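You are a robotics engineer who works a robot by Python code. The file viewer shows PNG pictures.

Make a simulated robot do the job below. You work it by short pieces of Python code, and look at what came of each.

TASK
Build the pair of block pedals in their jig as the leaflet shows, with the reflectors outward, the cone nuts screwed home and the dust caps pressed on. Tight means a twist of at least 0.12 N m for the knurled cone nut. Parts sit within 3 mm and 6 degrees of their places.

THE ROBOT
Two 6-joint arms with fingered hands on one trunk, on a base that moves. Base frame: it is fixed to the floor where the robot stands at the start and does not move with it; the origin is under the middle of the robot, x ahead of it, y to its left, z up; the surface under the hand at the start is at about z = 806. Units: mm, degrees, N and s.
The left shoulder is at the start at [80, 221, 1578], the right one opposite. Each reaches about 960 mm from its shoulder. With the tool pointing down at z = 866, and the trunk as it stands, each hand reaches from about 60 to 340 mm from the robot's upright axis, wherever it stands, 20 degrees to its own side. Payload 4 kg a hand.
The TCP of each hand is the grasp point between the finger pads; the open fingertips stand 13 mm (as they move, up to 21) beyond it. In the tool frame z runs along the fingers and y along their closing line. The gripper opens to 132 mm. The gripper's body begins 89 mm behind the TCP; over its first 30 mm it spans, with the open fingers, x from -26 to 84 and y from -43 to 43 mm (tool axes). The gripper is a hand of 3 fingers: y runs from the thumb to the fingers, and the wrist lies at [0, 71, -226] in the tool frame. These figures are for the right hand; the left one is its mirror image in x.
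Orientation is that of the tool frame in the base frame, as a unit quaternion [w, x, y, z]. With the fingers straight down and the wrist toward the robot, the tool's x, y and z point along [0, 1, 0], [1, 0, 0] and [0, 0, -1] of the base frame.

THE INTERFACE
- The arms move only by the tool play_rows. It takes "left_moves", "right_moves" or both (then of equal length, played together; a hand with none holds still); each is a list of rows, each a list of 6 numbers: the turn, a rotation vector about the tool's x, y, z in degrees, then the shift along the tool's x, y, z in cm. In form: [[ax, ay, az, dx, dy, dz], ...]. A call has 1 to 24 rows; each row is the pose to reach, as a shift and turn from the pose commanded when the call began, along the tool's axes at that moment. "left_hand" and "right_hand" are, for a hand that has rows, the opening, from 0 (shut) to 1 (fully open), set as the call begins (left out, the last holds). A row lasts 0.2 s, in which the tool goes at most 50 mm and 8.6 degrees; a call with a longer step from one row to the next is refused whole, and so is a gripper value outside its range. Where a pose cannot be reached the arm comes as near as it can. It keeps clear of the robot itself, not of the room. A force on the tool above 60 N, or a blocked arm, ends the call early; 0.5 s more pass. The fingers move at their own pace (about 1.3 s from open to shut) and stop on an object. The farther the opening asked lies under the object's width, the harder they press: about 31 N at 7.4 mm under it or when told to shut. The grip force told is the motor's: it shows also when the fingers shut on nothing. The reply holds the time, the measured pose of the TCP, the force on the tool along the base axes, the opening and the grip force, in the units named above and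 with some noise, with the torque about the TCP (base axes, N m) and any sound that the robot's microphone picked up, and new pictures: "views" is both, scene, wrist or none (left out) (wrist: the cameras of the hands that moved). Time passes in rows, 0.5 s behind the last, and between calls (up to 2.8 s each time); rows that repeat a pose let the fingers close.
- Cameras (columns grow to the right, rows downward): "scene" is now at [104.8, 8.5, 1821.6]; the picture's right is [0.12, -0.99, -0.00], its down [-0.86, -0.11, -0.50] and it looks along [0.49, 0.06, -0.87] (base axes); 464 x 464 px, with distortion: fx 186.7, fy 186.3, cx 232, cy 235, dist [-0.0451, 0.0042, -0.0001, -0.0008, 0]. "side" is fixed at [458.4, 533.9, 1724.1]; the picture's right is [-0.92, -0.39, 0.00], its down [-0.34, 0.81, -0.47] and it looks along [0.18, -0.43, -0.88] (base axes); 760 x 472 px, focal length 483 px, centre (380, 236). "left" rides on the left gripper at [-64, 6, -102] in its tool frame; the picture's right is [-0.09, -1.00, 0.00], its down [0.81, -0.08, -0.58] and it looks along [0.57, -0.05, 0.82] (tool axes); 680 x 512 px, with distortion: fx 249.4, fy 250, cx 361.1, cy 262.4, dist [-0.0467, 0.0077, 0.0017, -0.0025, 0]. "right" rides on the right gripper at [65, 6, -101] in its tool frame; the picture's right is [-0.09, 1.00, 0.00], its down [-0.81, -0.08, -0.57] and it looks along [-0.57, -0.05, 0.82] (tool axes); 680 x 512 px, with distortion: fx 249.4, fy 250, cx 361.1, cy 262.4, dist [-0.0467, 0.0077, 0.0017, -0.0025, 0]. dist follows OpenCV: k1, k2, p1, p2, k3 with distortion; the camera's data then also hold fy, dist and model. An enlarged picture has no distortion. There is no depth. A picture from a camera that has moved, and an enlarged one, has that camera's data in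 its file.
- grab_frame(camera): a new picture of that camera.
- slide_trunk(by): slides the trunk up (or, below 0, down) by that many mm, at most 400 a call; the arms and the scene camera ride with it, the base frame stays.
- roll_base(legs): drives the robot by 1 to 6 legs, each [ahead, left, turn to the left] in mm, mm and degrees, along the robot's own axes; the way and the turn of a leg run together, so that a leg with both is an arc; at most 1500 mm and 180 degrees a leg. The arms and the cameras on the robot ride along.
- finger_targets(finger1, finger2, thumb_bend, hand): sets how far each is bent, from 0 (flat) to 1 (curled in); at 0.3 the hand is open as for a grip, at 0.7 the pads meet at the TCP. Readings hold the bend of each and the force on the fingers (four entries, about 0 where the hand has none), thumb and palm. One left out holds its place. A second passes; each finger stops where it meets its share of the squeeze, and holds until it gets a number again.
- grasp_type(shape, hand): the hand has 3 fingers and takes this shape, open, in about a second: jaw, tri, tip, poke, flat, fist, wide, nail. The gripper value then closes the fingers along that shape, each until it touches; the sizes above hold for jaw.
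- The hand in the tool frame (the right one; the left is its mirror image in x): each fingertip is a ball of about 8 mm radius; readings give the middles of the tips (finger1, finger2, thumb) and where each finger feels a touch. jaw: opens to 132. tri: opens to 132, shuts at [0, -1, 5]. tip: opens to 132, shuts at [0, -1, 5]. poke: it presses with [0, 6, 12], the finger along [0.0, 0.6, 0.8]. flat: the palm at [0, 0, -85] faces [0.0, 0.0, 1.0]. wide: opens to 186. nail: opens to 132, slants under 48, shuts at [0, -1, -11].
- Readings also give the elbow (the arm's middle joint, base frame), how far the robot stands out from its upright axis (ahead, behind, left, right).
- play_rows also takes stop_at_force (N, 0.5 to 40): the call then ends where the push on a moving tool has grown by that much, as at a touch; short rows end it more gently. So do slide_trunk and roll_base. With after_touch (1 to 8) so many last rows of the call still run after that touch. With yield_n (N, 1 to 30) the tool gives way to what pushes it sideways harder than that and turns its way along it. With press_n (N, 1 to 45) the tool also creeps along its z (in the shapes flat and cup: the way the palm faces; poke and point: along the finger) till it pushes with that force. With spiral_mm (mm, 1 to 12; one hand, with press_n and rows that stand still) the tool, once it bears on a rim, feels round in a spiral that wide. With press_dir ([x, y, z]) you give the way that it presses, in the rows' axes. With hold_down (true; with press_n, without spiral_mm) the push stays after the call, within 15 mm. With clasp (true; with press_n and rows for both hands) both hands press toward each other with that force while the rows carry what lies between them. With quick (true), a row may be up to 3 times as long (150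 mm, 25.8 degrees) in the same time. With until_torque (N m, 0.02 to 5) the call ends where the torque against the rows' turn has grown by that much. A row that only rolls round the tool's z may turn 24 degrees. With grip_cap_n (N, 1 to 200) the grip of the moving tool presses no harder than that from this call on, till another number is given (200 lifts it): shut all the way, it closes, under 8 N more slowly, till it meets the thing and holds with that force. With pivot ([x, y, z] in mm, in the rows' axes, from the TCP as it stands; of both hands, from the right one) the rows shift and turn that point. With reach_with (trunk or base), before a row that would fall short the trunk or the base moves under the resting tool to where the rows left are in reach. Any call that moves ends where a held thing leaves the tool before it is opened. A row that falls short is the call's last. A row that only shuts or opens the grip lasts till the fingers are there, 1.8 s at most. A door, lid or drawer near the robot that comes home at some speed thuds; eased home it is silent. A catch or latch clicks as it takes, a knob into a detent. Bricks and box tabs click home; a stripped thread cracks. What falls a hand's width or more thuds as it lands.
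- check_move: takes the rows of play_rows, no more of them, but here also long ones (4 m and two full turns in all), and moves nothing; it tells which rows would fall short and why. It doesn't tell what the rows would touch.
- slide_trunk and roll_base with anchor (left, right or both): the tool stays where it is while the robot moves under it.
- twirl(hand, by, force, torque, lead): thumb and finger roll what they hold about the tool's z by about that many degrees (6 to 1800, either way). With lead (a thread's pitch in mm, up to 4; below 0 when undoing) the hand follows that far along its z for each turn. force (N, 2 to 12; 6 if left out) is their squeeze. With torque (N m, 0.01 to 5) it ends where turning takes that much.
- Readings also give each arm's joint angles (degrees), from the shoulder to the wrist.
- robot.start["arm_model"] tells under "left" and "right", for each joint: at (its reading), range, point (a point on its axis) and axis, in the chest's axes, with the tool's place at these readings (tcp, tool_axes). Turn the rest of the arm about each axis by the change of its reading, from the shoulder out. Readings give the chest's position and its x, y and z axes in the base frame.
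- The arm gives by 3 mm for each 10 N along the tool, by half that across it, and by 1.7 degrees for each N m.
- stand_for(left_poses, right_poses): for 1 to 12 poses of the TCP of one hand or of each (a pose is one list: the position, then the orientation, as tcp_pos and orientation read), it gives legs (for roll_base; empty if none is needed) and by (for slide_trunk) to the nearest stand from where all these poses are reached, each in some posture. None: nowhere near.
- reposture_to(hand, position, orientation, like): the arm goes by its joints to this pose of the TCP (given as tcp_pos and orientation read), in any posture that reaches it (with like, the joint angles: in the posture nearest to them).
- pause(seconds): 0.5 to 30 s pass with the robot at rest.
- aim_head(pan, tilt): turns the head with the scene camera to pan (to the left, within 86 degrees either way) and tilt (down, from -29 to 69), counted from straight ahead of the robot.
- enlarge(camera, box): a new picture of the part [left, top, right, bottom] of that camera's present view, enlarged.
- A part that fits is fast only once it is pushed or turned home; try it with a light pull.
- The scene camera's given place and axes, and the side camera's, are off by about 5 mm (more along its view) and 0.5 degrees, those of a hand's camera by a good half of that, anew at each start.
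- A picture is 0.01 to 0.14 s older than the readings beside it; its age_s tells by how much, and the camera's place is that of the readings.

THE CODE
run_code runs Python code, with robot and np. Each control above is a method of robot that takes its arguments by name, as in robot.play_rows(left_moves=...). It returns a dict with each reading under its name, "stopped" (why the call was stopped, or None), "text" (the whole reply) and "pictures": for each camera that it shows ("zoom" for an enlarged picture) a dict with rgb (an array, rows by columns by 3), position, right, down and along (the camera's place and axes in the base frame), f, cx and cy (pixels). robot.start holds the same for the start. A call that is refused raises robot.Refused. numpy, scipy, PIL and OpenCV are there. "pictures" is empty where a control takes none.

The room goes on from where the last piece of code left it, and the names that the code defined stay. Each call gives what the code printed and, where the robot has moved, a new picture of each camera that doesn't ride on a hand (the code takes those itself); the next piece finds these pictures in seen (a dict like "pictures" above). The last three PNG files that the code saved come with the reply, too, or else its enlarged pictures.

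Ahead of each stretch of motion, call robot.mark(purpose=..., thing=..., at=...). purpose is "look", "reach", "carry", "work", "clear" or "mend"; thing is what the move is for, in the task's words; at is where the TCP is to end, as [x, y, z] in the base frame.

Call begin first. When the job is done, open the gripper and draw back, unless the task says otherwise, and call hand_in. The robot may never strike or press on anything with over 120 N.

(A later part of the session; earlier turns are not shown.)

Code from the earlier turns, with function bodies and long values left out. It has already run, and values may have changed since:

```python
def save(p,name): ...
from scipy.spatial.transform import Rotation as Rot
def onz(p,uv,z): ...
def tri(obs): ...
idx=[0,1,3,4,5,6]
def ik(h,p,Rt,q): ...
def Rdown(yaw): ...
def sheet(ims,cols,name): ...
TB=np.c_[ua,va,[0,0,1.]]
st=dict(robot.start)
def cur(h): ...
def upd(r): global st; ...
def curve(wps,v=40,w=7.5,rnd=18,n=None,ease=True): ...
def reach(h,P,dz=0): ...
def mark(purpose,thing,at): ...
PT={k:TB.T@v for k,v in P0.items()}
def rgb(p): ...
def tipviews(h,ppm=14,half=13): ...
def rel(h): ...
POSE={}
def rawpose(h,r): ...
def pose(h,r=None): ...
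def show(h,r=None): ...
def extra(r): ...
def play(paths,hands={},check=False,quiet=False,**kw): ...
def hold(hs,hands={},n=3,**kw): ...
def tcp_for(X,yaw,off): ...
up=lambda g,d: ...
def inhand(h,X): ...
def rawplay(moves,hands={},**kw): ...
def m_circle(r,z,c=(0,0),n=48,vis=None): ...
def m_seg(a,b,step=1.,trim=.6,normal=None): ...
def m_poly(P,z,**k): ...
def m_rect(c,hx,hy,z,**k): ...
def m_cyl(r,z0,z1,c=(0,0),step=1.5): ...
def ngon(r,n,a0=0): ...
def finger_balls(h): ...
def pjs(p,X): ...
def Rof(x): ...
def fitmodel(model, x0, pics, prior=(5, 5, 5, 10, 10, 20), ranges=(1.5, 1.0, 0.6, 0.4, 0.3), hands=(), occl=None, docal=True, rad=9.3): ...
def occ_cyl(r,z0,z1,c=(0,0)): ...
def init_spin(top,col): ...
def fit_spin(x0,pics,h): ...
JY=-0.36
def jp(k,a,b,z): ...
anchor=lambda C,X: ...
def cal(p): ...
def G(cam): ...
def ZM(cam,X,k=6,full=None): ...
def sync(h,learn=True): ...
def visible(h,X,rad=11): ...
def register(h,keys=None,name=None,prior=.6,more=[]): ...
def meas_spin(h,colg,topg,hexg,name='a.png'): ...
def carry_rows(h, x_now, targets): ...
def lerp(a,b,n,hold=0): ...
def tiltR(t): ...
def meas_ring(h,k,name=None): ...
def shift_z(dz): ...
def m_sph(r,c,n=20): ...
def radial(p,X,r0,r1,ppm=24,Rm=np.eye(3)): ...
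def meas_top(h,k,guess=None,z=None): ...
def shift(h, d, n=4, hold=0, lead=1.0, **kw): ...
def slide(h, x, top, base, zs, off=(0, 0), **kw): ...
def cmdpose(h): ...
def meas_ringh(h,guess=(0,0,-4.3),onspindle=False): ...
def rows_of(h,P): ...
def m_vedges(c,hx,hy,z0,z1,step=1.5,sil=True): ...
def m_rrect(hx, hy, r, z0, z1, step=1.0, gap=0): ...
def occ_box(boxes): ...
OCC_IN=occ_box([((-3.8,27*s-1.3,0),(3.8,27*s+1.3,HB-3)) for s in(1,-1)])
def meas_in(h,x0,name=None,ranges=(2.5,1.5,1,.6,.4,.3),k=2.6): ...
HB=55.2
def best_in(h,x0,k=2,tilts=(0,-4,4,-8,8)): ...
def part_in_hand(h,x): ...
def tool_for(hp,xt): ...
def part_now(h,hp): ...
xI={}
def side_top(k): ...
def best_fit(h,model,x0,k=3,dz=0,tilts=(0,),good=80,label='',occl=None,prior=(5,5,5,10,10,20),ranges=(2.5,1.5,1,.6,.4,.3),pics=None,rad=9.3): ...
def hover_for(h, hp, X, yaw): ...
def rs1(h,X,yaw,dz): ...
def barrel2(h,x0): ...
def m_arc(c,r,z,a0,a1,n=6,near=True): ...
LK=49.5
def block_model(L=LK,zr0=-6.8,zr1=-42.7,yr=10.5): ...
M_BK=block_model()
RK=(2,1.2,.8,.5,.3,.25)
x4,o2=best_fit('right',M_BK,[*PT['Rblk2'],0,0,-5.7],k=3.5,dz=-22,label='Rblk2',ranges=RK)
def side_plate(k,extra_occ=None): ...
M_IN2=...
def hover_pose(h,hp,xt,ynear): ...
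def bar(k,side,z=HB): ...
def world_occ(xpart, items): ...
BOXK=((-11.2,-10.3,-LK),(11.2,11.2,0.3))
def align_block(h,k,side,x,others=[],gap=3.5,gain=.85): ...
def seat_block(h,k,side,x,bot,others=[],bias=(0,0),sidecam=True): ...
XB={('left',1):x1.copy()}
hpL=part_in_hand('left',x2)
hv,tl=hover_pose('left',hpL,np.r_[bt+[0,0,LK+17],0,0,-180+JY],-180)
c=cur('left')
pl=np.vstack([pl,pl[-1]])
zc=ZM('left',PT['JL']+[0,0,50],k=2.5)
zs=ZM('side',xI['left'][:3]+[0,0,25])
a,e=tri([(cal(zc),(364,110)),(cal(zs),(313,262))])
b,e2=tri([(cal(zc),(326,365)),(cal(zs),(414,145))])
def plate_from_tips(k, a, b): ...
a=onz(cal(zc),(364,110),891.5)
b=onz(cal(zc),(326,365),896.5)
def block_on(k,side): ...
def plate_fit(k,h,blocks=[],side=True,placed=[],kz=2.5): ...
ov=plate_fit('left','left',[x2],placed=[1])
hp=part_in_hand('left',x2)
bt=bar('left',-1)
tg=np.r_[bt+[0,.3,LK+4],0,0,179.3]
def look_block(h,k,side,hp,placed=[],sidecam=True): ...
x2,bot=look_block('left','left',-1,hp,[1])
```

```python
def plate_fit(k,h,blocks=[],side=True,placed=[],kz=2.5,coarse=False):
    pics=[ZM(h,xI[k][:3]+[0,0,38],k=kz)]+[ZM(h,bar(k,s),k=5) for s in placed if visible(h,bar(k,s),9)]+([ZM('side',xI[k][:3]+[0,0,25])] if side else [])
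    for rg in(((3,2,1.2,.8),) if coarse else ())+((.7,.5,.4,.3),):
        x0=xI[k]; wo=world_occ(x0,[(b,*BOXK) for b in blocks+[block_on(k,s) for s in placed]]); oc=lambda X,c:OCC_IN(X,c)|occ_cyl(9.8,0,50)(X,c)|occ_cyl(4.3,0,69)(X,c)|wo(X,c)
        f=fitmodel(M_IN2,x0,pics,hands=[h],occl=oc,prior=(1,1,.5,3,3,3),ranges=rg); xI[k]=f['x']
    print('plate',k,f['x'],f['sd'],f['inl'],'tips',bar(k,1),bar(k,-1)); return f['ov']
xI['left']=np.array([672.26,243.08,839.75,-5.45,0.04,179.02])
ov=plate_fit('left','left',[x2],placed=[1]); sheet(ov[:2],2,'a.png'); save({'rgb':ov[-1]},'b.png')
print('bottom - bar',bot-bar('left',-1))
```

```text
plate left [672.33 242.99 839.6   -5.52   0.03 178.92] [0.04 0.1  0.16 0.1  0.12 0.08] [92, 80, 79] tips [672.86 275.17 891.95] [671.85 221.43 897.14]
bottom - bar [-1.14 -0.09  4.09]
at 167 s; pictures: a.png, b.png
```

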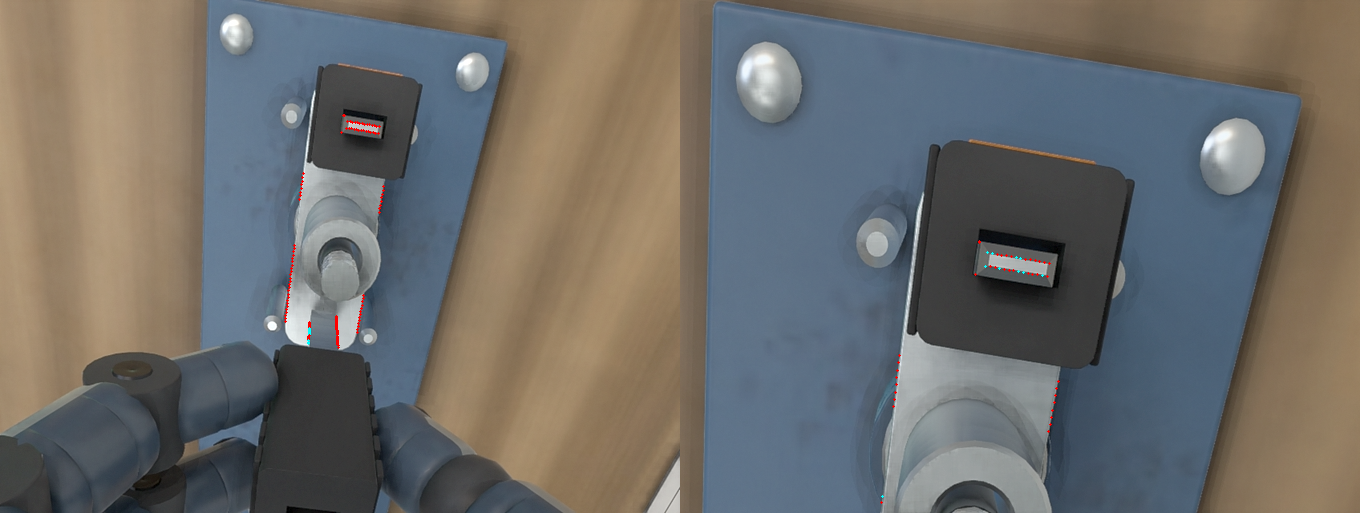

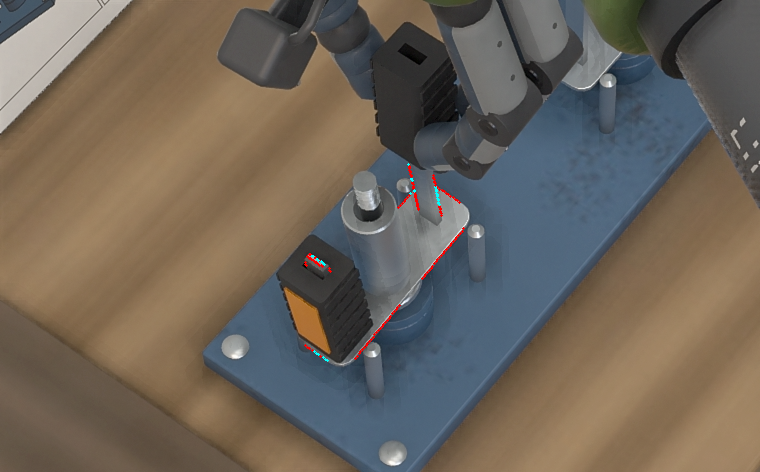

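```python
print(x2,bot,bar('left',-1),bar('left',-1,0),xI, HB, LK)
sheet([rgb(ZM('left',bar('left',-1),k=4)),rgb(ZM('side',bar('left',-1)))],2,'a.png')
```

```text
[670.76 221.42 950.73  -0.1    0.06 179.12] [670.71 221.34 901.23] [671.85 221.43 897.14] [671.82 216.12 842.2 ] {'left': array([672.33, 242.99, 839.6 ,  -5.52,   0.03, 178.92]), 'right': array([671.16, 101.56, 839.44,   0.37,   0.34, 179.94])} 55.2 49.5
at 167 s; pictures: a.png
```

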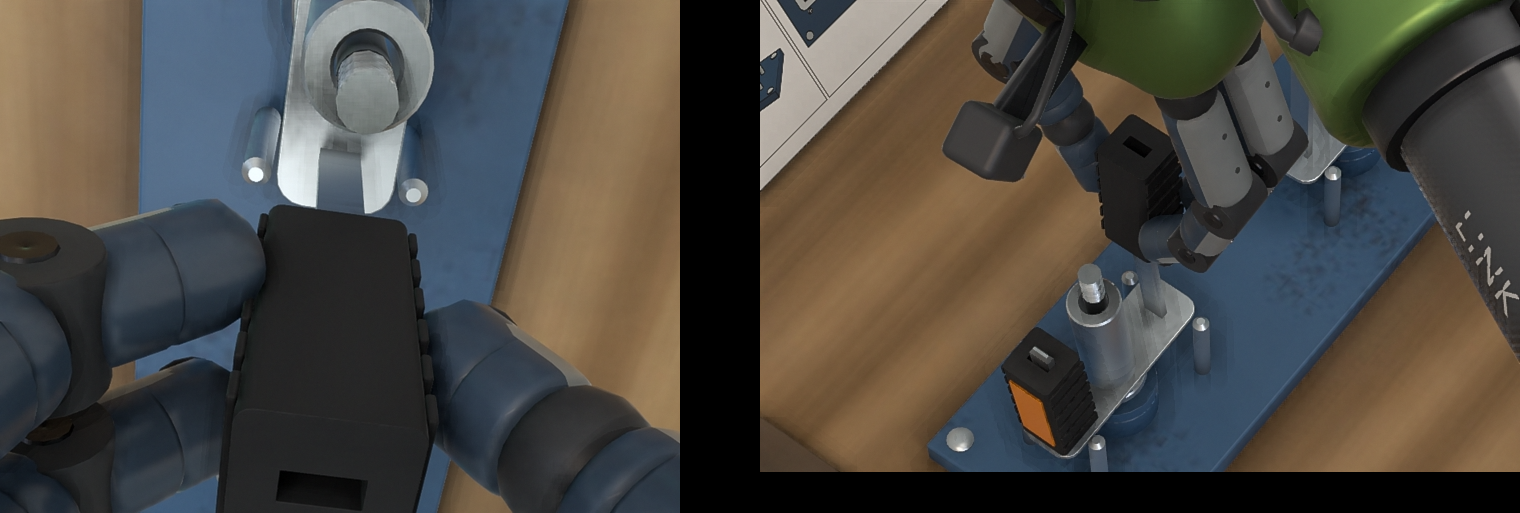

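```python
h='left'; hp=part_in_hand(h,x2)
mark('carry','block onto left pedal bar',[671,212.5,866])
pts=[(671.75,221.4,899.8),(671.85,221.4,898),(671.85,221.4,896),(671.85,221.2,893.5),(671.85,220.6,891),(671.85,219.3,887.5),(671.85,217.5,883.5),(671.85,215.7,879),(671.85,214.5,874),(671.85,214,868),(671.85,213.9,862),(671.85,213.9,856),(671.85,213.9,850),(671.85,213.9,845),(671.85,213.9,842),(671.85,213.9,840),(671.85,213.9,838.3),(671.85,213.9,836.5)]
Rm=POSE[h][1]
rows=[np.r_[0,0,0,Rm.T@(np.array(q)-bot)/10] for q in pts]
r=rawplay({h:rows},stop_at_force=2.5); register(h)
x,o1=best_fit(h,M_BK,part_now(h,hp),k=3,dz=-22,label='block',ranges=RK,tilts=(0,3,-3)); b2=x[:3]+Rof(x)@[0,0,-LK]; print('bottom',b2)
sheet([o1,rgb(ZM('side',x[:3]-[0,0,20]))],2,'a.png')
```

```text
left [673.1  214.46 866.96] yaw -177.88 tilt [-1.14 -0.32] F [-0.   0.2  0.2] T [-0.03  0.03  0.  ] gap 17.5 grip 10.2 ff [4.6, 5.5, 0.0, 0.1, 9.9, 0.0] 
   tips [[-11.4, 14.3, 5.0], [12.6, 16.3, 5.2], [0.9, -17.8, 3.9]] q [-27.0, -4.0, 93.0, -21.0, -56.0, -144.0] chest z 1513.1 stopped: stopped in row 18 (left hand): the force on the tool changed by as much as was asked; the commanded pose now lies on the row's line, as far along as the tool got
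  >> left_touch: [[-10.7, 10.1, 4.7], [8.5, 10.9, 5.1], [-0.2, -12.3, 4.5]]
  >> stopped in row 18 (left hand): the force on the tool changed by as much as was asked; the commanded pose now lies on the row's line, as far along as the tool got
register left 5 pts shift [-1.42 -0.1  -0.21] res 0.5 tool [671.67 214.36 866.75]
block [673.08 216.15 889.85   0.3    2.19 179.47] [0.03 0.17 0.2  0.13 0.2  0.35] [53] in hand [ -1.62  -1.01 -23.13] yaw rel -2.65 axis in hand [ 0.66 -1.03]
bottom [671.19 216.41 840.39]
at 171 s; pictures: scene, side, a.png
```

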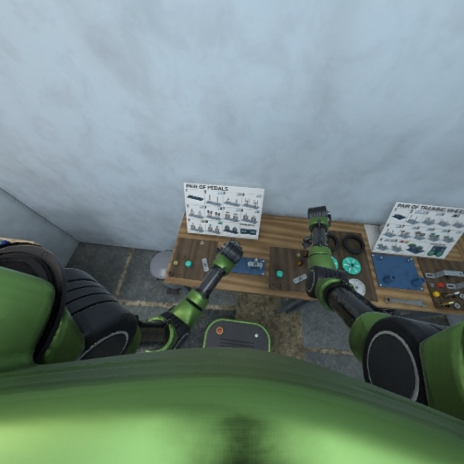

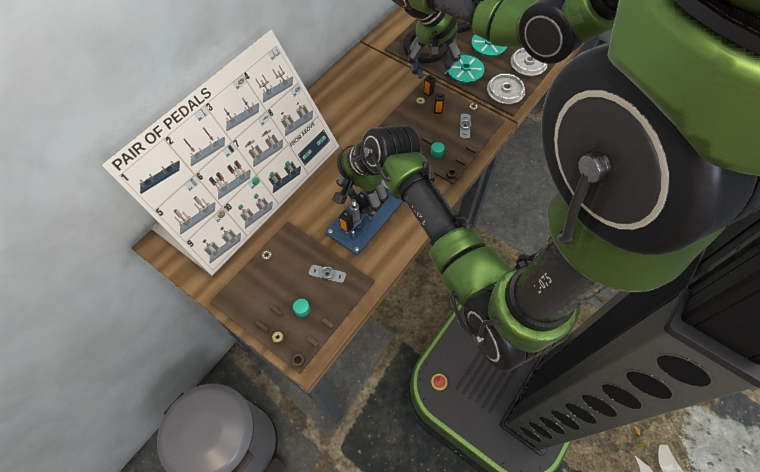

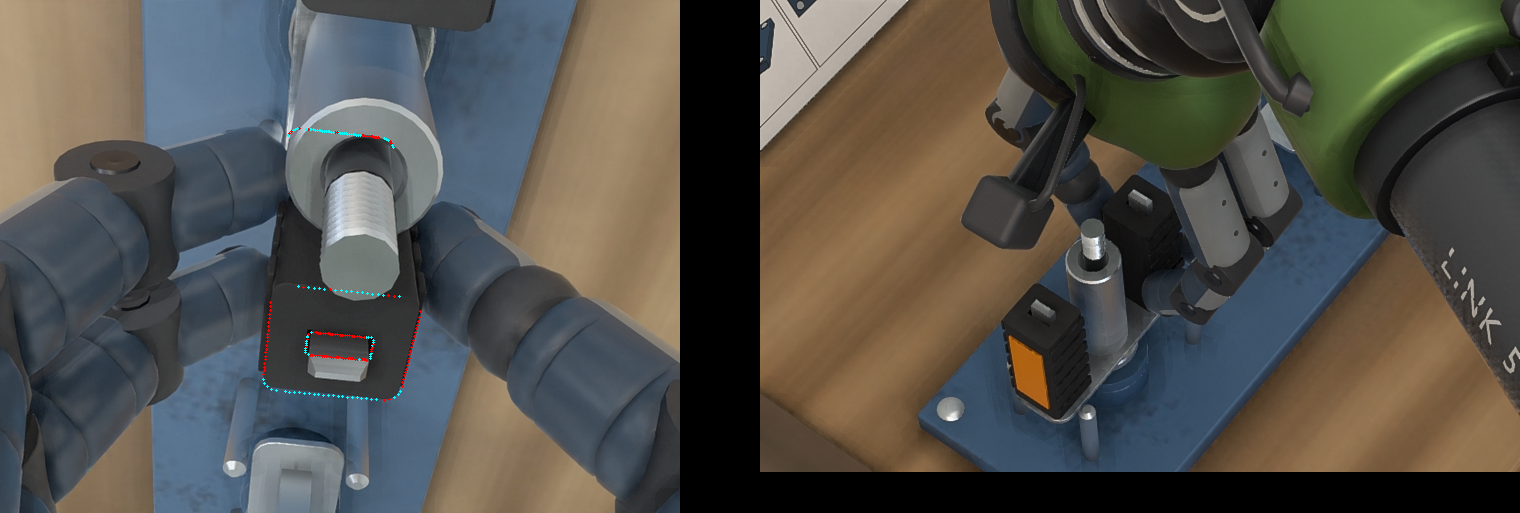

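```python
XB['left',-1]=x
for dz in(-12,0,30,50,72):
    print(dz,'Louter',rs1('left',[651.1,367.2,804],-68.3,dz),'L place',rs1('left',[672,240.7,915],-180,dz),rs1('left',[672,240.7,885],-180,dz),
      '| Rblk2',rs1('right',[763.5,-177.2,831.5],-5.5,dz),rs1('right',[763.5,-177.2,843.5],-5.5,dz),'pl',rs1('right',[671,128,925],0,dz),rs1('right',[671,128,864],0,dz),'| Rblk1',rs1('right',[708.7,-140.7,831.5],30.3,dz),rs1('right',[671,74,925],180,dz),rs1('right',[671,74,864],180,dz),'| Router',rs1('right',[628,-139.3,804],30,dz))
for dz in(-60,-40,-20,0,30,72):
    print(dz,'LringB',[ (y,rs1('left',[781.8,409.9,804],y,dz)) for y in(-90,-110,-130,-150,-165)])
for dz in(-60,-40,-20,0,30,72):
    print(dz,'RringA',[ (y,rs1('right',[644.5,-204.9,804],y,dz)) for y in(60,90,120)],'Rnut',[ (y,rs1('right',[758.45,-134.6,810],y,dz)) for y in(60,90,120)])
print(cur('right'),cur('left'),st['chest position'])
```

```text
-12 Louter  13/4(e74) L place  17/5(e105)  19/5(e100) | Rblk2  10/4(e24)   5/4(e32) pl -16/4(e76)  -5/4(e64) | Rblk1   3/4(e59)  18/5(e105)  21/5(e95) | Router   3/4(e72)
0 Louter  15/4(e71) L place  18/5(e103)  20/5(e97) | Rblk2   xx (e-2)  10/4(e24) pl -14/4(e74)  -3/4(e61) | Rblk1   5/4(e56)  19/5(e103)  22/5(e93) | Router   5/4(e69)
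30 Louter  20/4(e63) L place  20/5(e97)  22/5(e92) | Rblk2   xx (e25)   xx (e25) pl  -9/4(e68)   2/4(e53) | Rblk1  11/4(e46)  20/5(e98)  25/5(e87) | Router  10/4(e61)
50 Louter  24/4(e57) L place  21/5(e94)  23/5(e88) | Rblk2   xx (e25)   xx (e25) pl  -5/4(e64)   6/4(e47) | Rblk1  17/4(e37)  22/5(e95)  26/5(e83) | Router  15/4(e54)
72 Louter  28/4(e49) L place  23/5(e89)  25/5(e83) | Rblk2   xx (e25)   xx (e25) pl  -1/4(e59)  12/4(e37) | Rblk1  18/2(e20)  23/5(e91)  28/5(e78) | Router  20/4(e46)
-60 LringB [(-90, ' 28/4(e62)'), (-110, ' 39/4(e68)'), (-130, ' 51/4(e73)'), (-150, ' 30/5(e77)'), (-165, '  9/5(e78)')]
-40 LringB [(-90, ' 31/4(e57)'), (-110, ' 42/4(e64)'), (-130, ' 54/4(e69)'), (-150, ' 32/5(e73)'), (-165, ' 10/5(e74)')]
-20 LringB [(-90, ' 34/4(e51)'), (-110, ' 45/4(e58)'), (-130, ' 57/4(e64)'), (-150, ' 34/5(e68)'), (-165, ' 11/5(e70)')]
0 LringB [(-90, ' 38/4(e43)'), (-110, ' 49/4(e52)'), (-130, ' 57/2(e59)'), (-150, ' 37/5(e63)'), (-165, ' 12/5(e64)')]
30 LringB [(-90, ' 24/2(e26)'), (-110, ' 39/2(e41)'), (-130, ' 47/2(e49)'), (-150, ' 42/5(e54)'), (-165, ' 15/5(e56)')]
72 LringB [(-90, '  xx (e26)'), (-110, '  xx (e-2)'), (-130, ' 24/2(e26)'), (-150, ' 33/2(e35)'), (-165, ' 24/5(e38)')]
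-60 RringA [(60, ' 14/4(e83)'), (90, ' 32/4(e90)'), (120, ' 47/5(e95)')] Rnut [(60, ' 13/4(e59)'), (90, ' 28/4(e69)'), (120, ' 46/4(e77)')]
-40 RringA [(60, ' 17/4(e79)'), (90, ' 35/4(e86)'), (120, ' 49/5(e91)')] Rnut [(60, ' 16/4(e54)'), (90, ' 31/4(e64)'), (120, ' 49/4(e73)')]
-20 RringA [(60, ' 20/4(e75)'), (90, ' 38/4(e81)'), (120, ' 51/5(e87)')] Rnut [(60, ' 20/4(e48)'), (90, ' 34/4(e59)'), (120, ' 52/4(e68)')]
0 RringA [(60, ' 23/4(e70)'), (90, ' 40/4(e77)'), (120, ' 53/5(e82)')] Rnut [(60, ' 24/4(e40)'), (90, ' 37/4(e53)'), (120, ' 55/4(e63)')]
30 RringA [(60, ' 27/4(e62)'), (90, ' 45/4(e69)'), (120, ' 57/5(e75)')] Rnut [(60, ' 16/2(e18)'), (90, ' 40/2(e42)'), (120, ' 52/2(e54)')]
72 RringA [(60, ' 35/4(e47)'), (90, ' 51/4(e57)'), (120, ' 62/2(e64)')] Rnut [(60, '  xx (e25)'), (90, '  xx (e27)'), (120, ' 35/2(e37)')]
[ 761.8  -177.46  883.39   34.98] [ 671.67  214.36  866.75 -177.88] [241.0, 99.8, 1513.1]
at 171 s; pictures: none, as the robot has not moved
```

```python
L0=cur('left'); R0=cur('right')
gl=np.array([651.1,367.2,845,-68.3]); gr=np.array([762.6,-177.4,846,-5.5])
PL=np.r_[[L0,L0],curve([L0,up(L0,30),[671.5,235,928,-177.9],[668,290,930,-160],up(gl,40),gl],v=40,w=7.5,rnd=25)]
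n=len(PL); print(n)
PR=np.r_[[R0]*(n-11),curve([R0,[762.6,-177.4,866,0],gr],n=11)]
print(PL.round(1)); 
play({'left':PL,'right':PR},check=True)
```

```text
21
[[ 671.7  214.4  866.8 -177.9]
 [ 671.7  214.4  866.8 -177.9]
 [ 671.7  214.8  887.7 -177.9]
 [ 671.4  231.9  920.9 -177.4]
 [ 670.1  257.4  928.8 -170.6]
 [ 668.7  279.2  929.6 -163.5]
 [ 667.3  293.   928.2 -156.3]
 [ 666.   299.1  924.7 -149.2]
 [ 664.7  305.1  921.2 -142. ]
 [ 663.4  311.1  917.7 -134.9]
 [ 662.1  317.1  914.2 -127.8]
 [ 660.7  323.2  910.7 -120.6]
 [ 659.4  329.2  907.2 -113.5]
 [ 658.1  335.2  903.7 -106.3]
 [ 656.8  341.2  900.2  -99.2]
 [ 655.5  347.2  896.7  -92.1]
 [ 654.2  353.2  893.2  -84.9]
 [ 652.8  359.2  889.7  -77.8]
 [ 651.5  365.2  884.3  -70.6]
 [ 651.1  367.2  858.3  -68.3]
 [ 651.1  367.2  845.   -68.3]]
left 21 28/5 28/5 27/5 22/5 26/5 31/5 37/5 41/2 38/4 35/4 31/4 28/4 24/4 20/4 17/4 13/4 10/4 7/4 5/4 7/4 9/4
right 21 4/4 4/4 4/4 4/4 4/4 4/4 4/4 4/4 4/4 4/4 3/4 3/4 2/4 2/4 1/4 1/4 1/4 2/4 3/4 6/4 8/4
every row is in reach
left
at 171 s; pictures: scene, side
```

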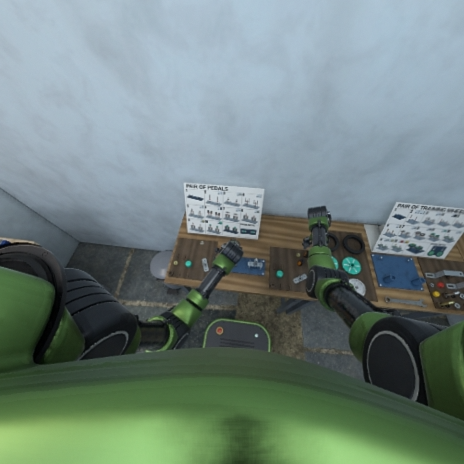

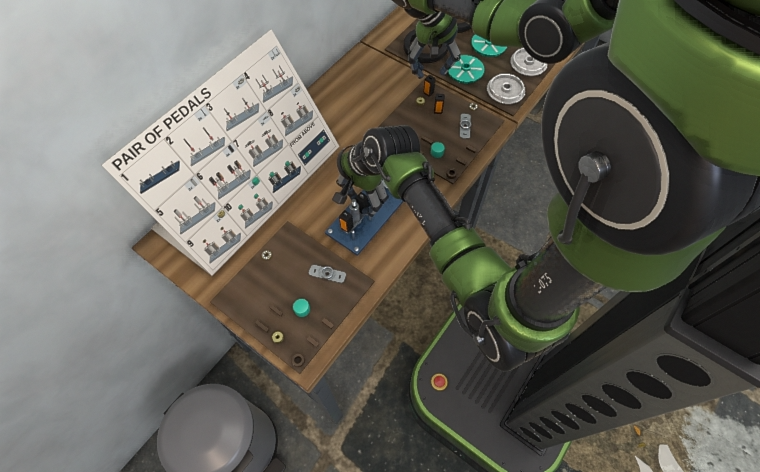

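```python
mark('clear','block on left pedal',L0)
r=upd(robot.grasp_type(shape='nail',hand='left')); extra(r); sync('left')
L0=cur('left'); gl=np.array([651.1,367.2,840,-68.3])
PL=curve([L0,up(L0,35),[671.5,235,930,-177],[666,300,926,-150],gl+[0,-3,18,-6],gl],v=40,w=7.5,rnd=25)
n=len(PL); PR=np.r_[[R0]*(n-11),curve([R0,[762.6,-177.4,862,0],gr],n=11)]
mark('reach','block for right pedal (right hand), outer plate (left hand)',gr)
r=play({'left':PL,'right':PR},hands={'left':34/132})
x4,o1=best_fit('right',M_BK,x4,k=3,dz=-22,label='block',ranges=RK,tilts=(0,))
sheet([o1,rgb(ZM('left',[651.1,367.2,808],k=2.2)),rgb(ZM('side',[651.1,367.2,808])),rgb(ZM('side',[672,240,870]))],2,'a.png')
```

```text
left [651.2  366.38 839.22] yaw -68.29 tilt [0.01 0.04] F [0.1 0.1 0.7] T [-0.04  0.01 -0.01] gap 34.6 grip 0.1 ff [0.0, 0.0, 0.0, 0.1, 0.1, 0.1] 
   tips [[-12.3, 24.4, -11.0], [12.2, 24.9, -10.8], [0.2, -26.2, -12.1]] q [-10.0, 3.0, 81.0, -34.0, -105.0, -60.0] chest z 1513.1 stopped: None
   miss [ 0.1  -0.82 -0.78  0.01]
right [ 760.96 -178.96  846.16] yaw -5.34 tilt [-0.4   0.03] F [ 0.4 -1.2 -1.3] T [-0.01  0.01  0.01] gap 37.9 grip 0.0 ff [0.0, 0.0, 0.1, 0.1, 0.0, 0.0] 
   tips [[12.1, 26.7, 4.9], [-12.3, 27.4, 5.0], [-0.1, -28.6, 4.1]] q [12.0, 36.0, 32.0, -5.0, -108.0, -7.0] chest z 1513.1 stopped: None
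   miss [-1.64 -1.56  0.16  0.16]
block [ 762.36 -177.71  855.88   -0.2     0.14   -5.31] [0.03 0.13 0.21 0.1  0.13 0.29] [91] in hand [ 1.38  1.21 -9.73] yaw rel 0.04 axis in hand [ 0.2  -0.27]
at 176 s; pictures: scene, side, a.png
```

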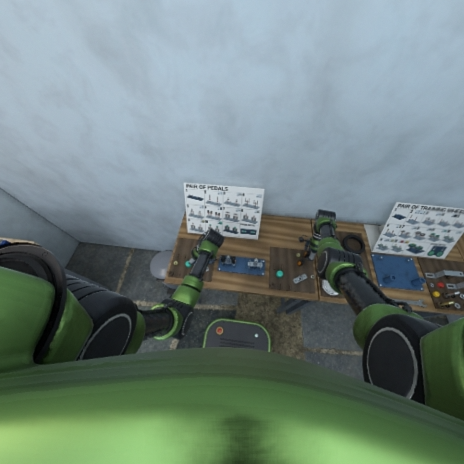

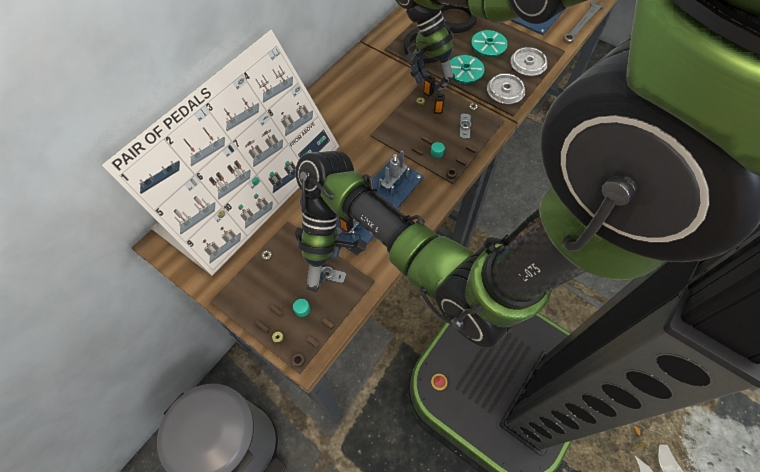

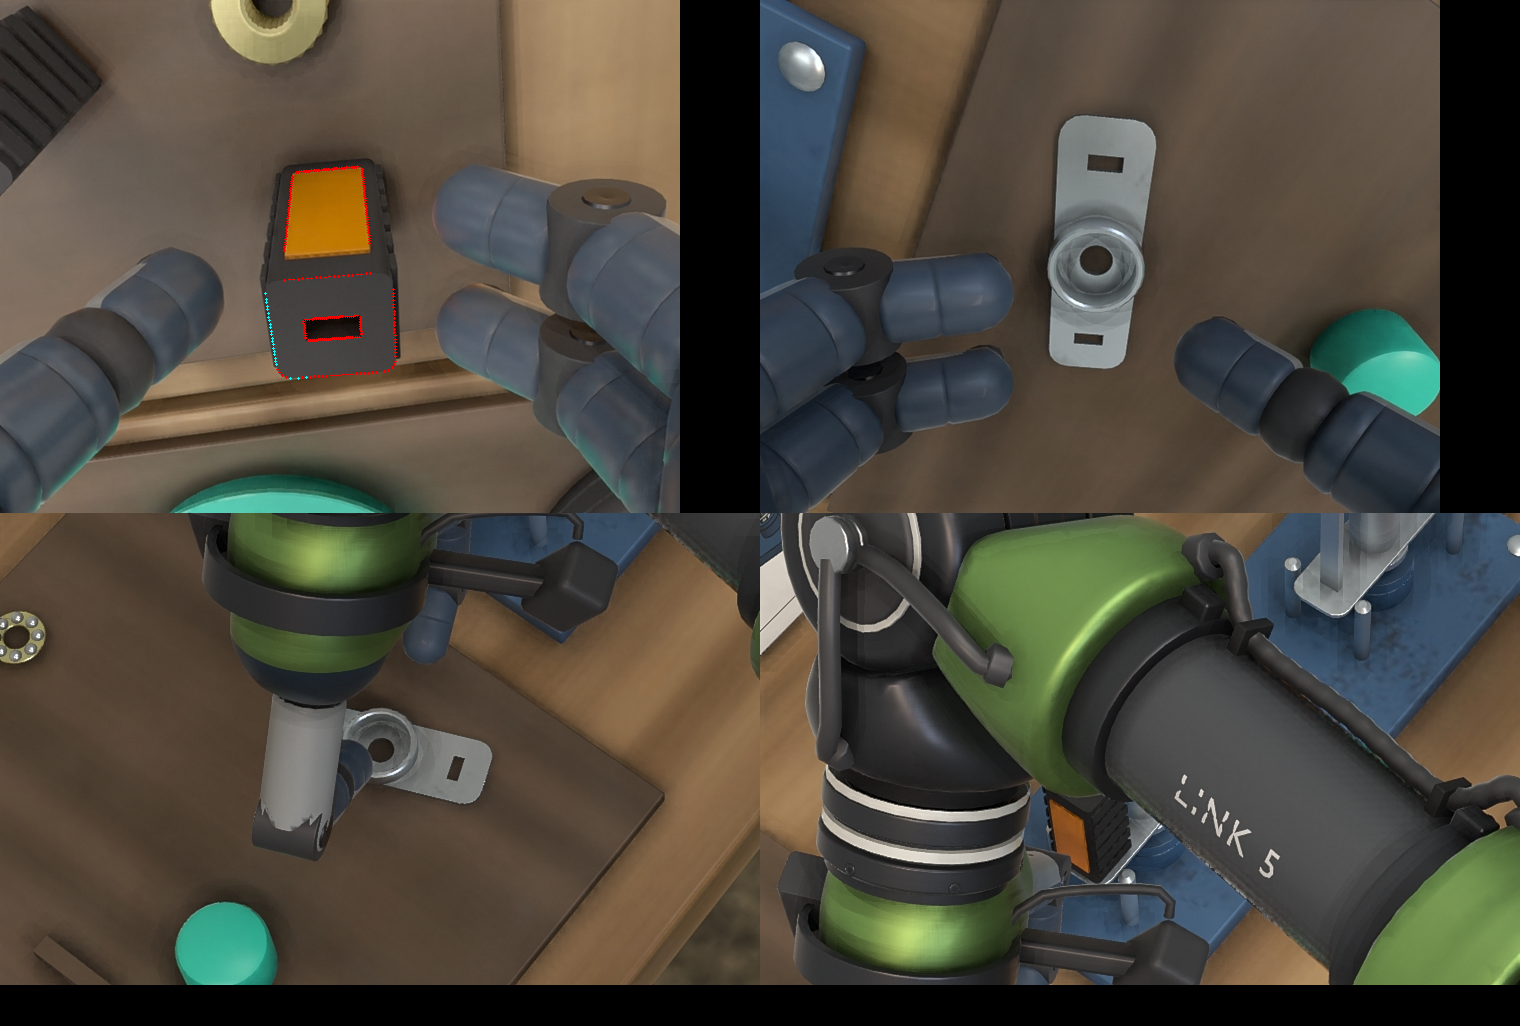

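```python
h='right'
mark('reach','block for right pedal',[762.3,-177.6,831.5])
r=shift(h,[1.4,1.3,-3],n=2)
r=upd(robot.slide_trunk(by=-12)); sync('right'); sync('left'); show('right'); extra(r)
x4,o1=best_fit('right',M_BK,x4,k=3,dz=-22,label='block',ranges=RK,tilts=(0,))
r=rawplay({h:[np.zeros(6)]*2},hands={h:0},grip_cap_n=10)
x4,o2=best_fit('right',M_BK,x4,k=3,dz=-22,label='block',ranges=RK,tilts=(0,3,-3))
sheet([o1,o2],2,'a.png')
```

```text
right [ 762.33 -177.13  842.19] yaw -5.35 tilt [-0.39 -0.01] F [-0.1 -0.8  0.3] T [ 0.01 -0.02  0.  ] gap 37.9 grip 0.1 ff [0.0, 0.0, 0.0, 0.0, 0.0, 0.0] 
   tips [[12.1, 26.7, 4.9], [-12.3, 27.4, 5.0], [-0.1, -28.6, 4.1]] q [12.0, 38.0, 29.0, -4.0, -107.0, -6.0] chest z 1513.1 stopped: None
right [ 763.28 -176.34  830.17] yaw -5.29 tilt [-0.35  0.09] F [ 0.5 -1.   0.5] T [0.02 0.01 0.  ] gap 37.9 grip 0.0 ff [0.0, 0.1, 0.1, 0.0, 0.0, 0.1] 
   tips [[12.1, 26.7, 4.9], [-12.3, 27.4, 5.0], [-0.1, -28.6, 4.1]] q [12.0, 38.0, 29.0, -4.0, -107.0, -6.0] chest z 1499.8 stopped: None
block [ 763.4  -177.55  855.44   -0.1     0.15   -5.44] [0.03 0.12 0.16 0.1  0.12 0.27] [92] in hand [ -1.16   0.07 -25.27] yaw rel -0.14 axis in hand [ 0.17 -0.22]
right [ 763.52 -176.78  830.46] yaw -5.30 tilt [-0.34  0.09] F [ 0.3  1.1 -0.5] T [-0.01  0.01 -0.02] gap 18.5 grip 10.0 ff [3.7, 4.4, 0.0, 0.0, 8.6, 0.0] 
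   tips [[12.5, 17.0, 5.2], [-12.3, 16.5, 5.1], [0.2, -17.2, 2.9]] q [12.0, 38.0, 29.0, -4.0, -107.0, -6.0] chest z 1499.9 stopped: None
  >> left_mean force: [-0.24, 0.04, 0.11]
  >> right_mean force: [0.15, 0.13, 0.27]
  >> right_touch: [[6.6, 12.5, 4.3], [-11.0, 11.1, 5.8], [0.1, -9.3, 3.9]]
block [ 765.76 -175.6   856.47   -4.11    2.25   -7.83] [0.06 0.18 0.25 0.12 0.17 0.35] [53] in hand [  1.42   1.97 -26.02] yaw rel -2.54 axis in hand [4.35 1.52]
at 181 s; pictures: scene, side, a.png
```

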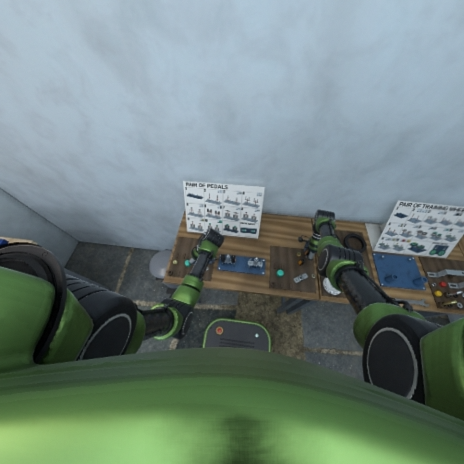

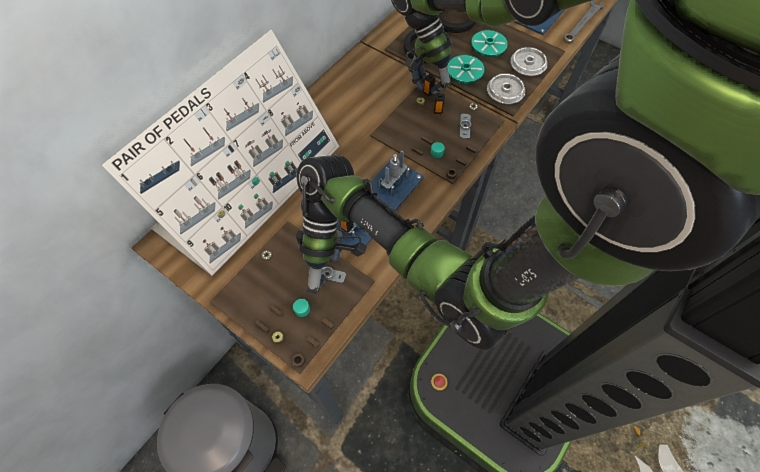

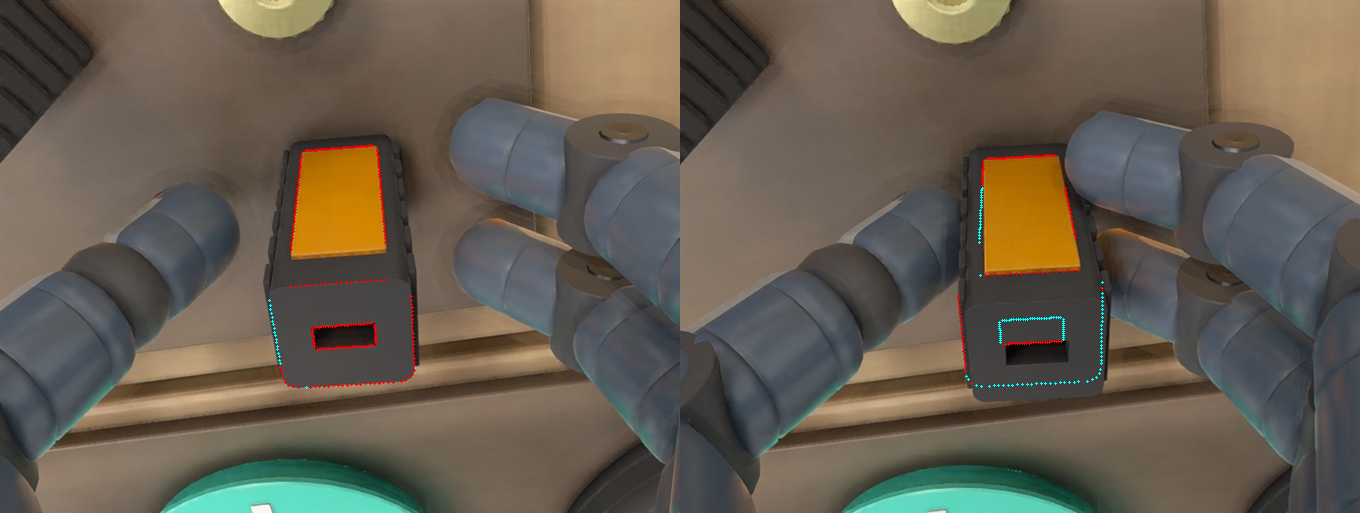

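```python
print(RK)
def multi_fit(h,model,x0,z,starts,occl=None,prior=(4,4,2,6,6,6),ranges=RK,**kw):
    res=[]
    for d in starts:
        f=fitmodel(model,np.array(x0)+d,[z] if not isinstance(z,list) else z,hands=[h],occl=occl,prior=prior,ranges=ranges,**kw); res.append(f)
    res.sort(key=lambda f:-f['inl'][0]); return res
z=ZM(h,x4[:3]-[0,0,22],k=3)
S=[np.array([du,dv,0,tu,tv,0]) for du in(0,1.5) for dv in(0,-2,-4) for tu in(0,4,8) for tv in(0,3)]
res=multi_fit(h,M_BK,x4,z,S)
for f in res[:6]: print(f['x'],f['inl'])
x4=res[0]['x']; sheet([res[0]['ov'][0],rgb(ZM('side',x4[:3]-[0,0,22]))],2,'a.png')
```

```text
(2, 1.2, 0.8, 0.5, 0.3, 0.25)
[ 765.83 -179.65  856.57    2.      2.51   -8.42] [94]
[ 765.83 -179.65  856.58    2.01    2.5    -8.41] [94]
[ 765.83 -179.65  856.57    2.      2.51   -8.43] [94]
[ 765.83 -179.65  856.58    2.      2.51   -8.41] [94]
[ 765.83 -179.65  856.57    2.      2.51   -8.43] [94]
[ 765.83 -179.65  856.58    2.      2.5    -8.42] [93]
at 181 s; pictures: a.png
```

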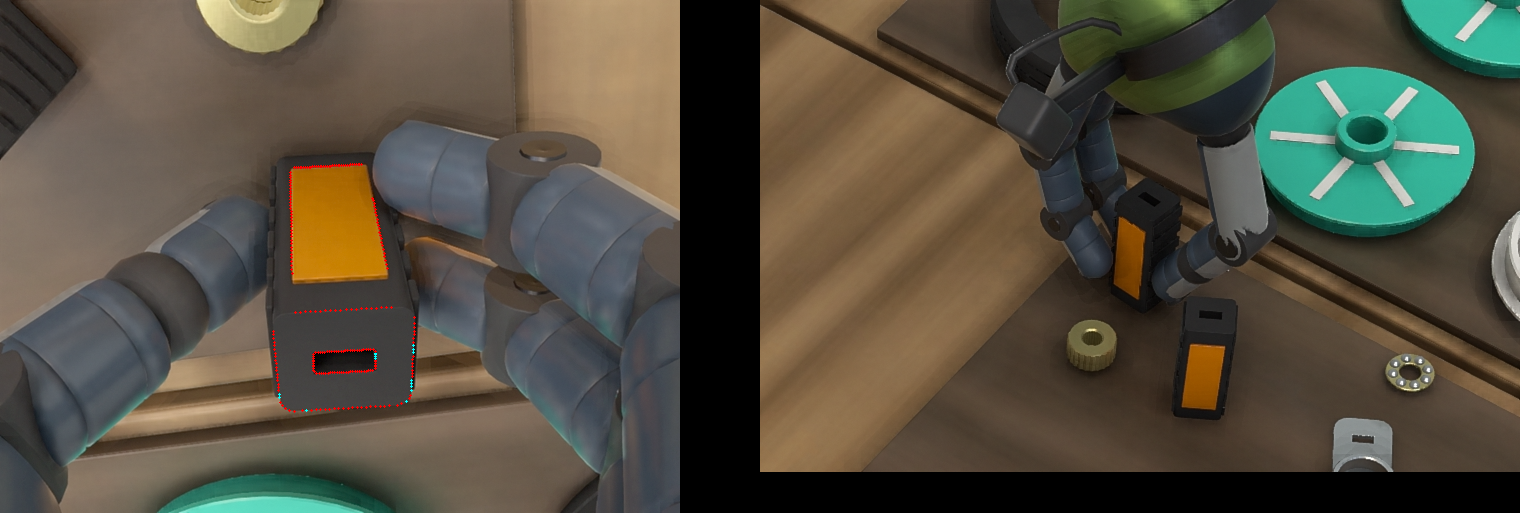

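```python
hp=part_in_hand(h,x4)
mark('carry','block onto right pedal bar',[671,128.5,925])
r=upd(robot.slide_trunk(by=83,anchor='left')); sync('right'); sync('left'); show('right'); show('left'); extra(r)
x4,o2=best_fit('right',M_BK,part_now(h,hp),k=3,dz=-22,label='block',ranges=RK,tilts=(0,3,-3)); hp=part_in_hand(h,x4)
xs,o3=side_plate('right'); print(bar('right',1),bar('right',-1))
sheet([o2,o3],2,'a.png')
```

```text
right [ 762.77 -176.11  913.05] yaw -5.22 tilt [-0.31  0.1 ] F [-0.1  0.4 -0.4] T [ 0.02  0.   -0.01] gap 18.5 grip 9.7 ff [3.4, 4.8, 0.0, 0.0, 8.8, 0.1] 
   tips [[12.5, 17.0, 5.2], [-12.3, 16.5, 5.1], [-0.3, -17.2, 3.0]] q [12.0, 37.0, 30.0, -4.0, -107.0, -6.0] chest z 1582.8 stopped: None
left [650.54 366.92 827.98] yaw -68.50 tilt [-0.05  0.01] F [-0.8  0.6  0. ] T [ 0.01 -0.04  0.02] gap 34.6 grip 0.0 ff [0.0, 0.0, 0.0, 0.0, 0.0, 0.1] 
   tips [[-12.3, 24.4, -11.0], [12.2, 24.9, -10.8], [0.2, -26.2, -12.1]] q [-10.0, 8.0, 60.0, -33.0, -92.0, -52.0] chest z 1582.8 stopped: None
  >> right_touch: [[6.3, 11.7, 5.3], [-10.9, 10.9, 5.2], [0.3, -9.9, 4.3]]
block [ 764.8  -178.67  939.14    1.3     2.03   -8.22] [0.03 0.14 0.17 0.12 0.15 0.3 ] [88] in hand [ -2.34   2.11 -26.1 ] yaw rel -3.0 axis in hand [-1.04  1.83]
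plate right [671.16 101.57 839.45   0.4    0.29 179.95] [0.08 0.13 0.1  0.14 0.15 0.09] [81]
[671.52 128.2  894.82] [671.46  74.2  894.46]
at 182 s; pictures: scene, side, a.png
```

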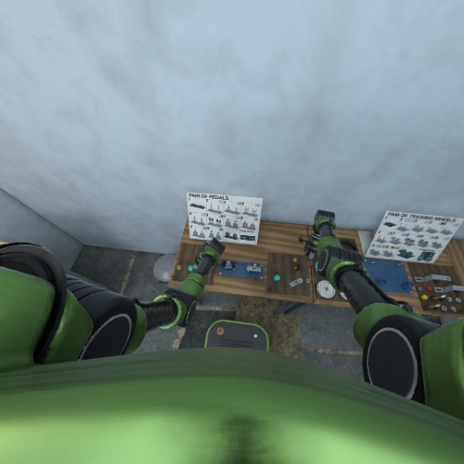

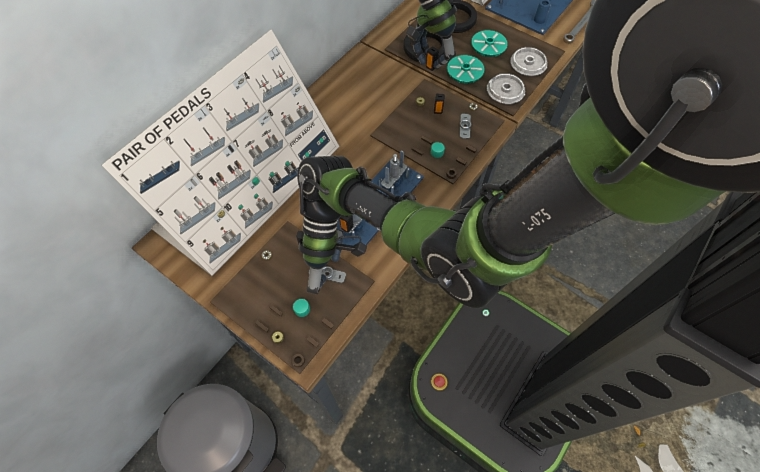

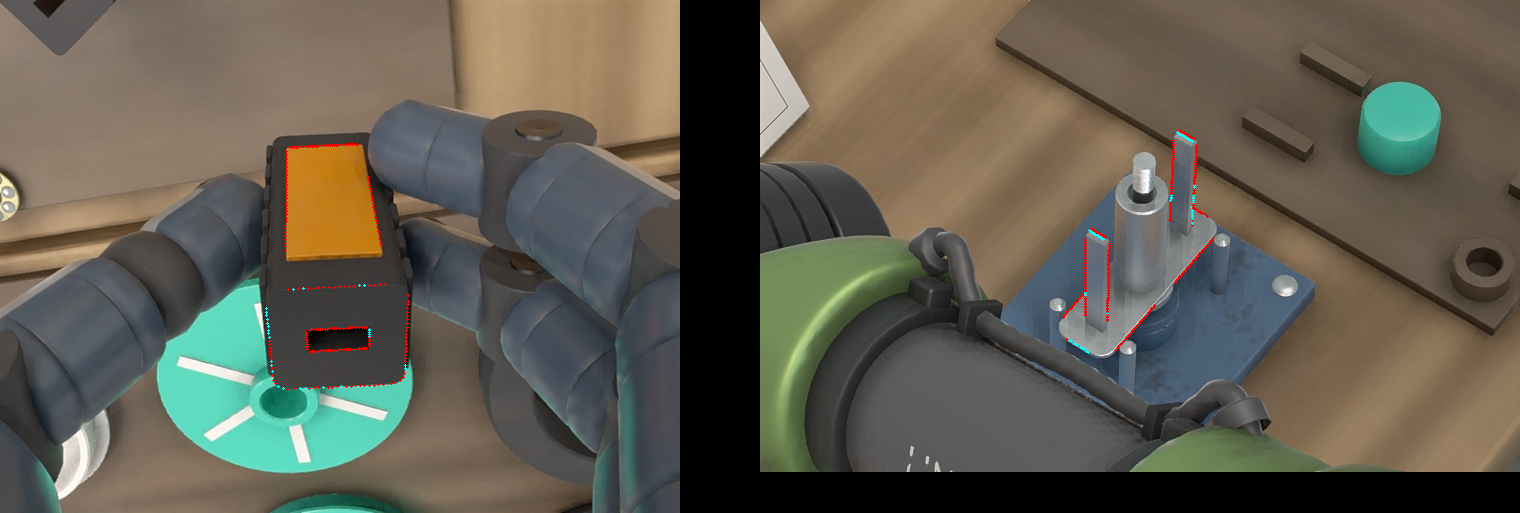

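```python
xI['right']=xs
xt=np.r_[bar('right',1)+[0,0,LK+9],0,0,0]
g,tl=hover_pose('right',hp,xt,0); print(g,tl)
R0=cur('right')
P=curve([R0,[745,-60,924,-2],[712,95,g[2],2],g+[22,0,0,0],g],v=40,rnd=30)
TILT={'right':tl}
print(P.round(1))
play({'right':P},check=True); TILT={}
print(TB.T@np.array(st['left_elbow']),TB.T@np.array(st['right_elbow']))
```

```text
[670.09 129.97 927.14   3.  ] (np.float64(1.8793269369225658), np.float64(-0.9430838262725341))
[[ 759.6 -155.1  915.    -4.6]
 [ 753.7 -116.9  918.6   -3.6]
 [ 747.8  -78.7  922.2   -2.5]
 [ 740.8  -40.6  924.3   -1.5]
 [ 732.8   -2.6  925.2   -0.5]
 [ 724.7   35.3  925.9    0.5]
 [ 716.5   73.2  926.7    1.4]
 [ 703.5  109.7  927.1    2.4]
 [ 683.7  129.7  927.1    3. ]
 [ 670.1  130.   927.1    3. ]]
right 10 6/4 2/4 0/4 -1/4 -1/4 -1/4 -1/4 0/4 -1/4 -2/4
right hand would fall short: row 4, 5, 6, 7, 8, 9, 10 (row 4: joint 5 at its end (1 is at the shoulder); short by 35.0 mm and 1.0 degrees; no clear posture reaches the last pose from here; it does with the base 300.0 mm ahead and 0.0 to the left; it does with the tool turned by [8.0, -12.0, 1.0] degrees about the base axes; with reach_with the robot looks for a place from which the rows are in reach)
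right 
[ 378.24  356.03 1216.5 ] [ 539.23 -121.78 1305.3 ]
at 182 s; pictures: scene, side
```

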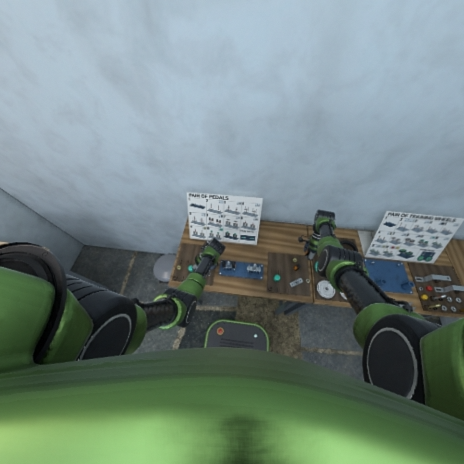

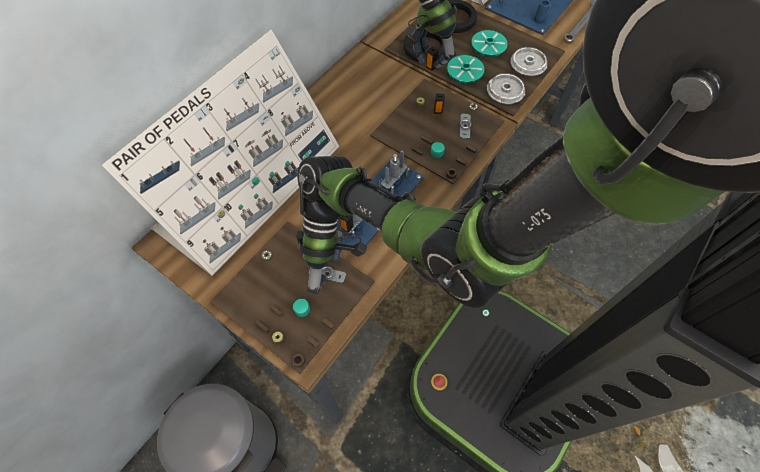

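```python
def row_to(h,p,Rt):
    p0,R0=POSE[h]; return [float(a) for a in np.r_[Rot.from_matrix(R0.T@Rt).as_rotvec(degrees=True),R0.T@(np.array(p)-p0)/10]]
def chk(h,poses):
    t=robot.check_move(**{h+'_moves':[row_to(h,*q) for q in poses]})['text']; return t.split('\n')[0][:140]
def jq(h,p,Rt,q=None,dz=0):
    c=TB.T@np.array(st['chest position']); A=TB.T@np.array(st['chest axes']).T
    q=np.array(st[h+'_joint angles'])[idx] if q is None else q
    q,ok=ik(h,A.T@(np.array(p)-c-[0,0,dz]),A.T@Rt,q); return q.round(1),ok
for z in(927,920,912,900,885):
  for tu in(1.9,3,4,5,7):
    Rt=tiltR(np.array([tu,-.9]))@Rdown(3); p=[670,130,z]
    print(z,tu,jq('right',p,Rt)[0][4],chk('right',[([750,0,915],tiltR(np.array([4,0]))@Rdown(0)),(p,Rt)]))
```

```text
927 1.9 -117.1 right hand would fall short: row 2 (row 2: joint 5 at its end (1 is at the shoulder); short by 77.0 mm and 2.0 degrees; no clear posture rea
927 3 -116.7 right hand would fall short: row 2 (row 2: joint 5 at its end (1 is at the shoulder); short by 68.0 mm and 2.0 degrees; no clear posture rea
927 4 -116.2 right hand would fall short: row 2 (row 2: joint 5 at its end (1 is at the shoulder); short by 48.0 mm and 1.0 degrees; no clear posture rea
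927 5 -115.7 every row is in reach
927 7 -114.7 every row is in reach
920 1.9 -115.7 every row is in reach
920 3 -115.3 every row is in reach
920 4 -114.9 every row is in reach
920 5 -114.4 every row is in reach
920 7 -113.4 every row is in reach
912 1.9 -114.2 every row is in reach
912 3 -113.7 every row is in reach
912 4 -113.3 every row is in reach
912 5 -112.9 every row is in reach
912 7 -111.9 every row is in reach
900 1.9 -111.7 every row is in reach
900 3 -111.3 every row is in reach
900 4 -110.9 every row is in reach
900 5 -110.5 every row is in reach
900 7 -109.6 every row is in reach
885 1.9 -108.3 every row is in reach
885 3 -108.0 every row is in reach
885 4 -107.7 every row is in reach
885 5 -107.4 every row is in reach
885 7 -106.5 every row is in reach
at 182 s; pictures: scene, side
```

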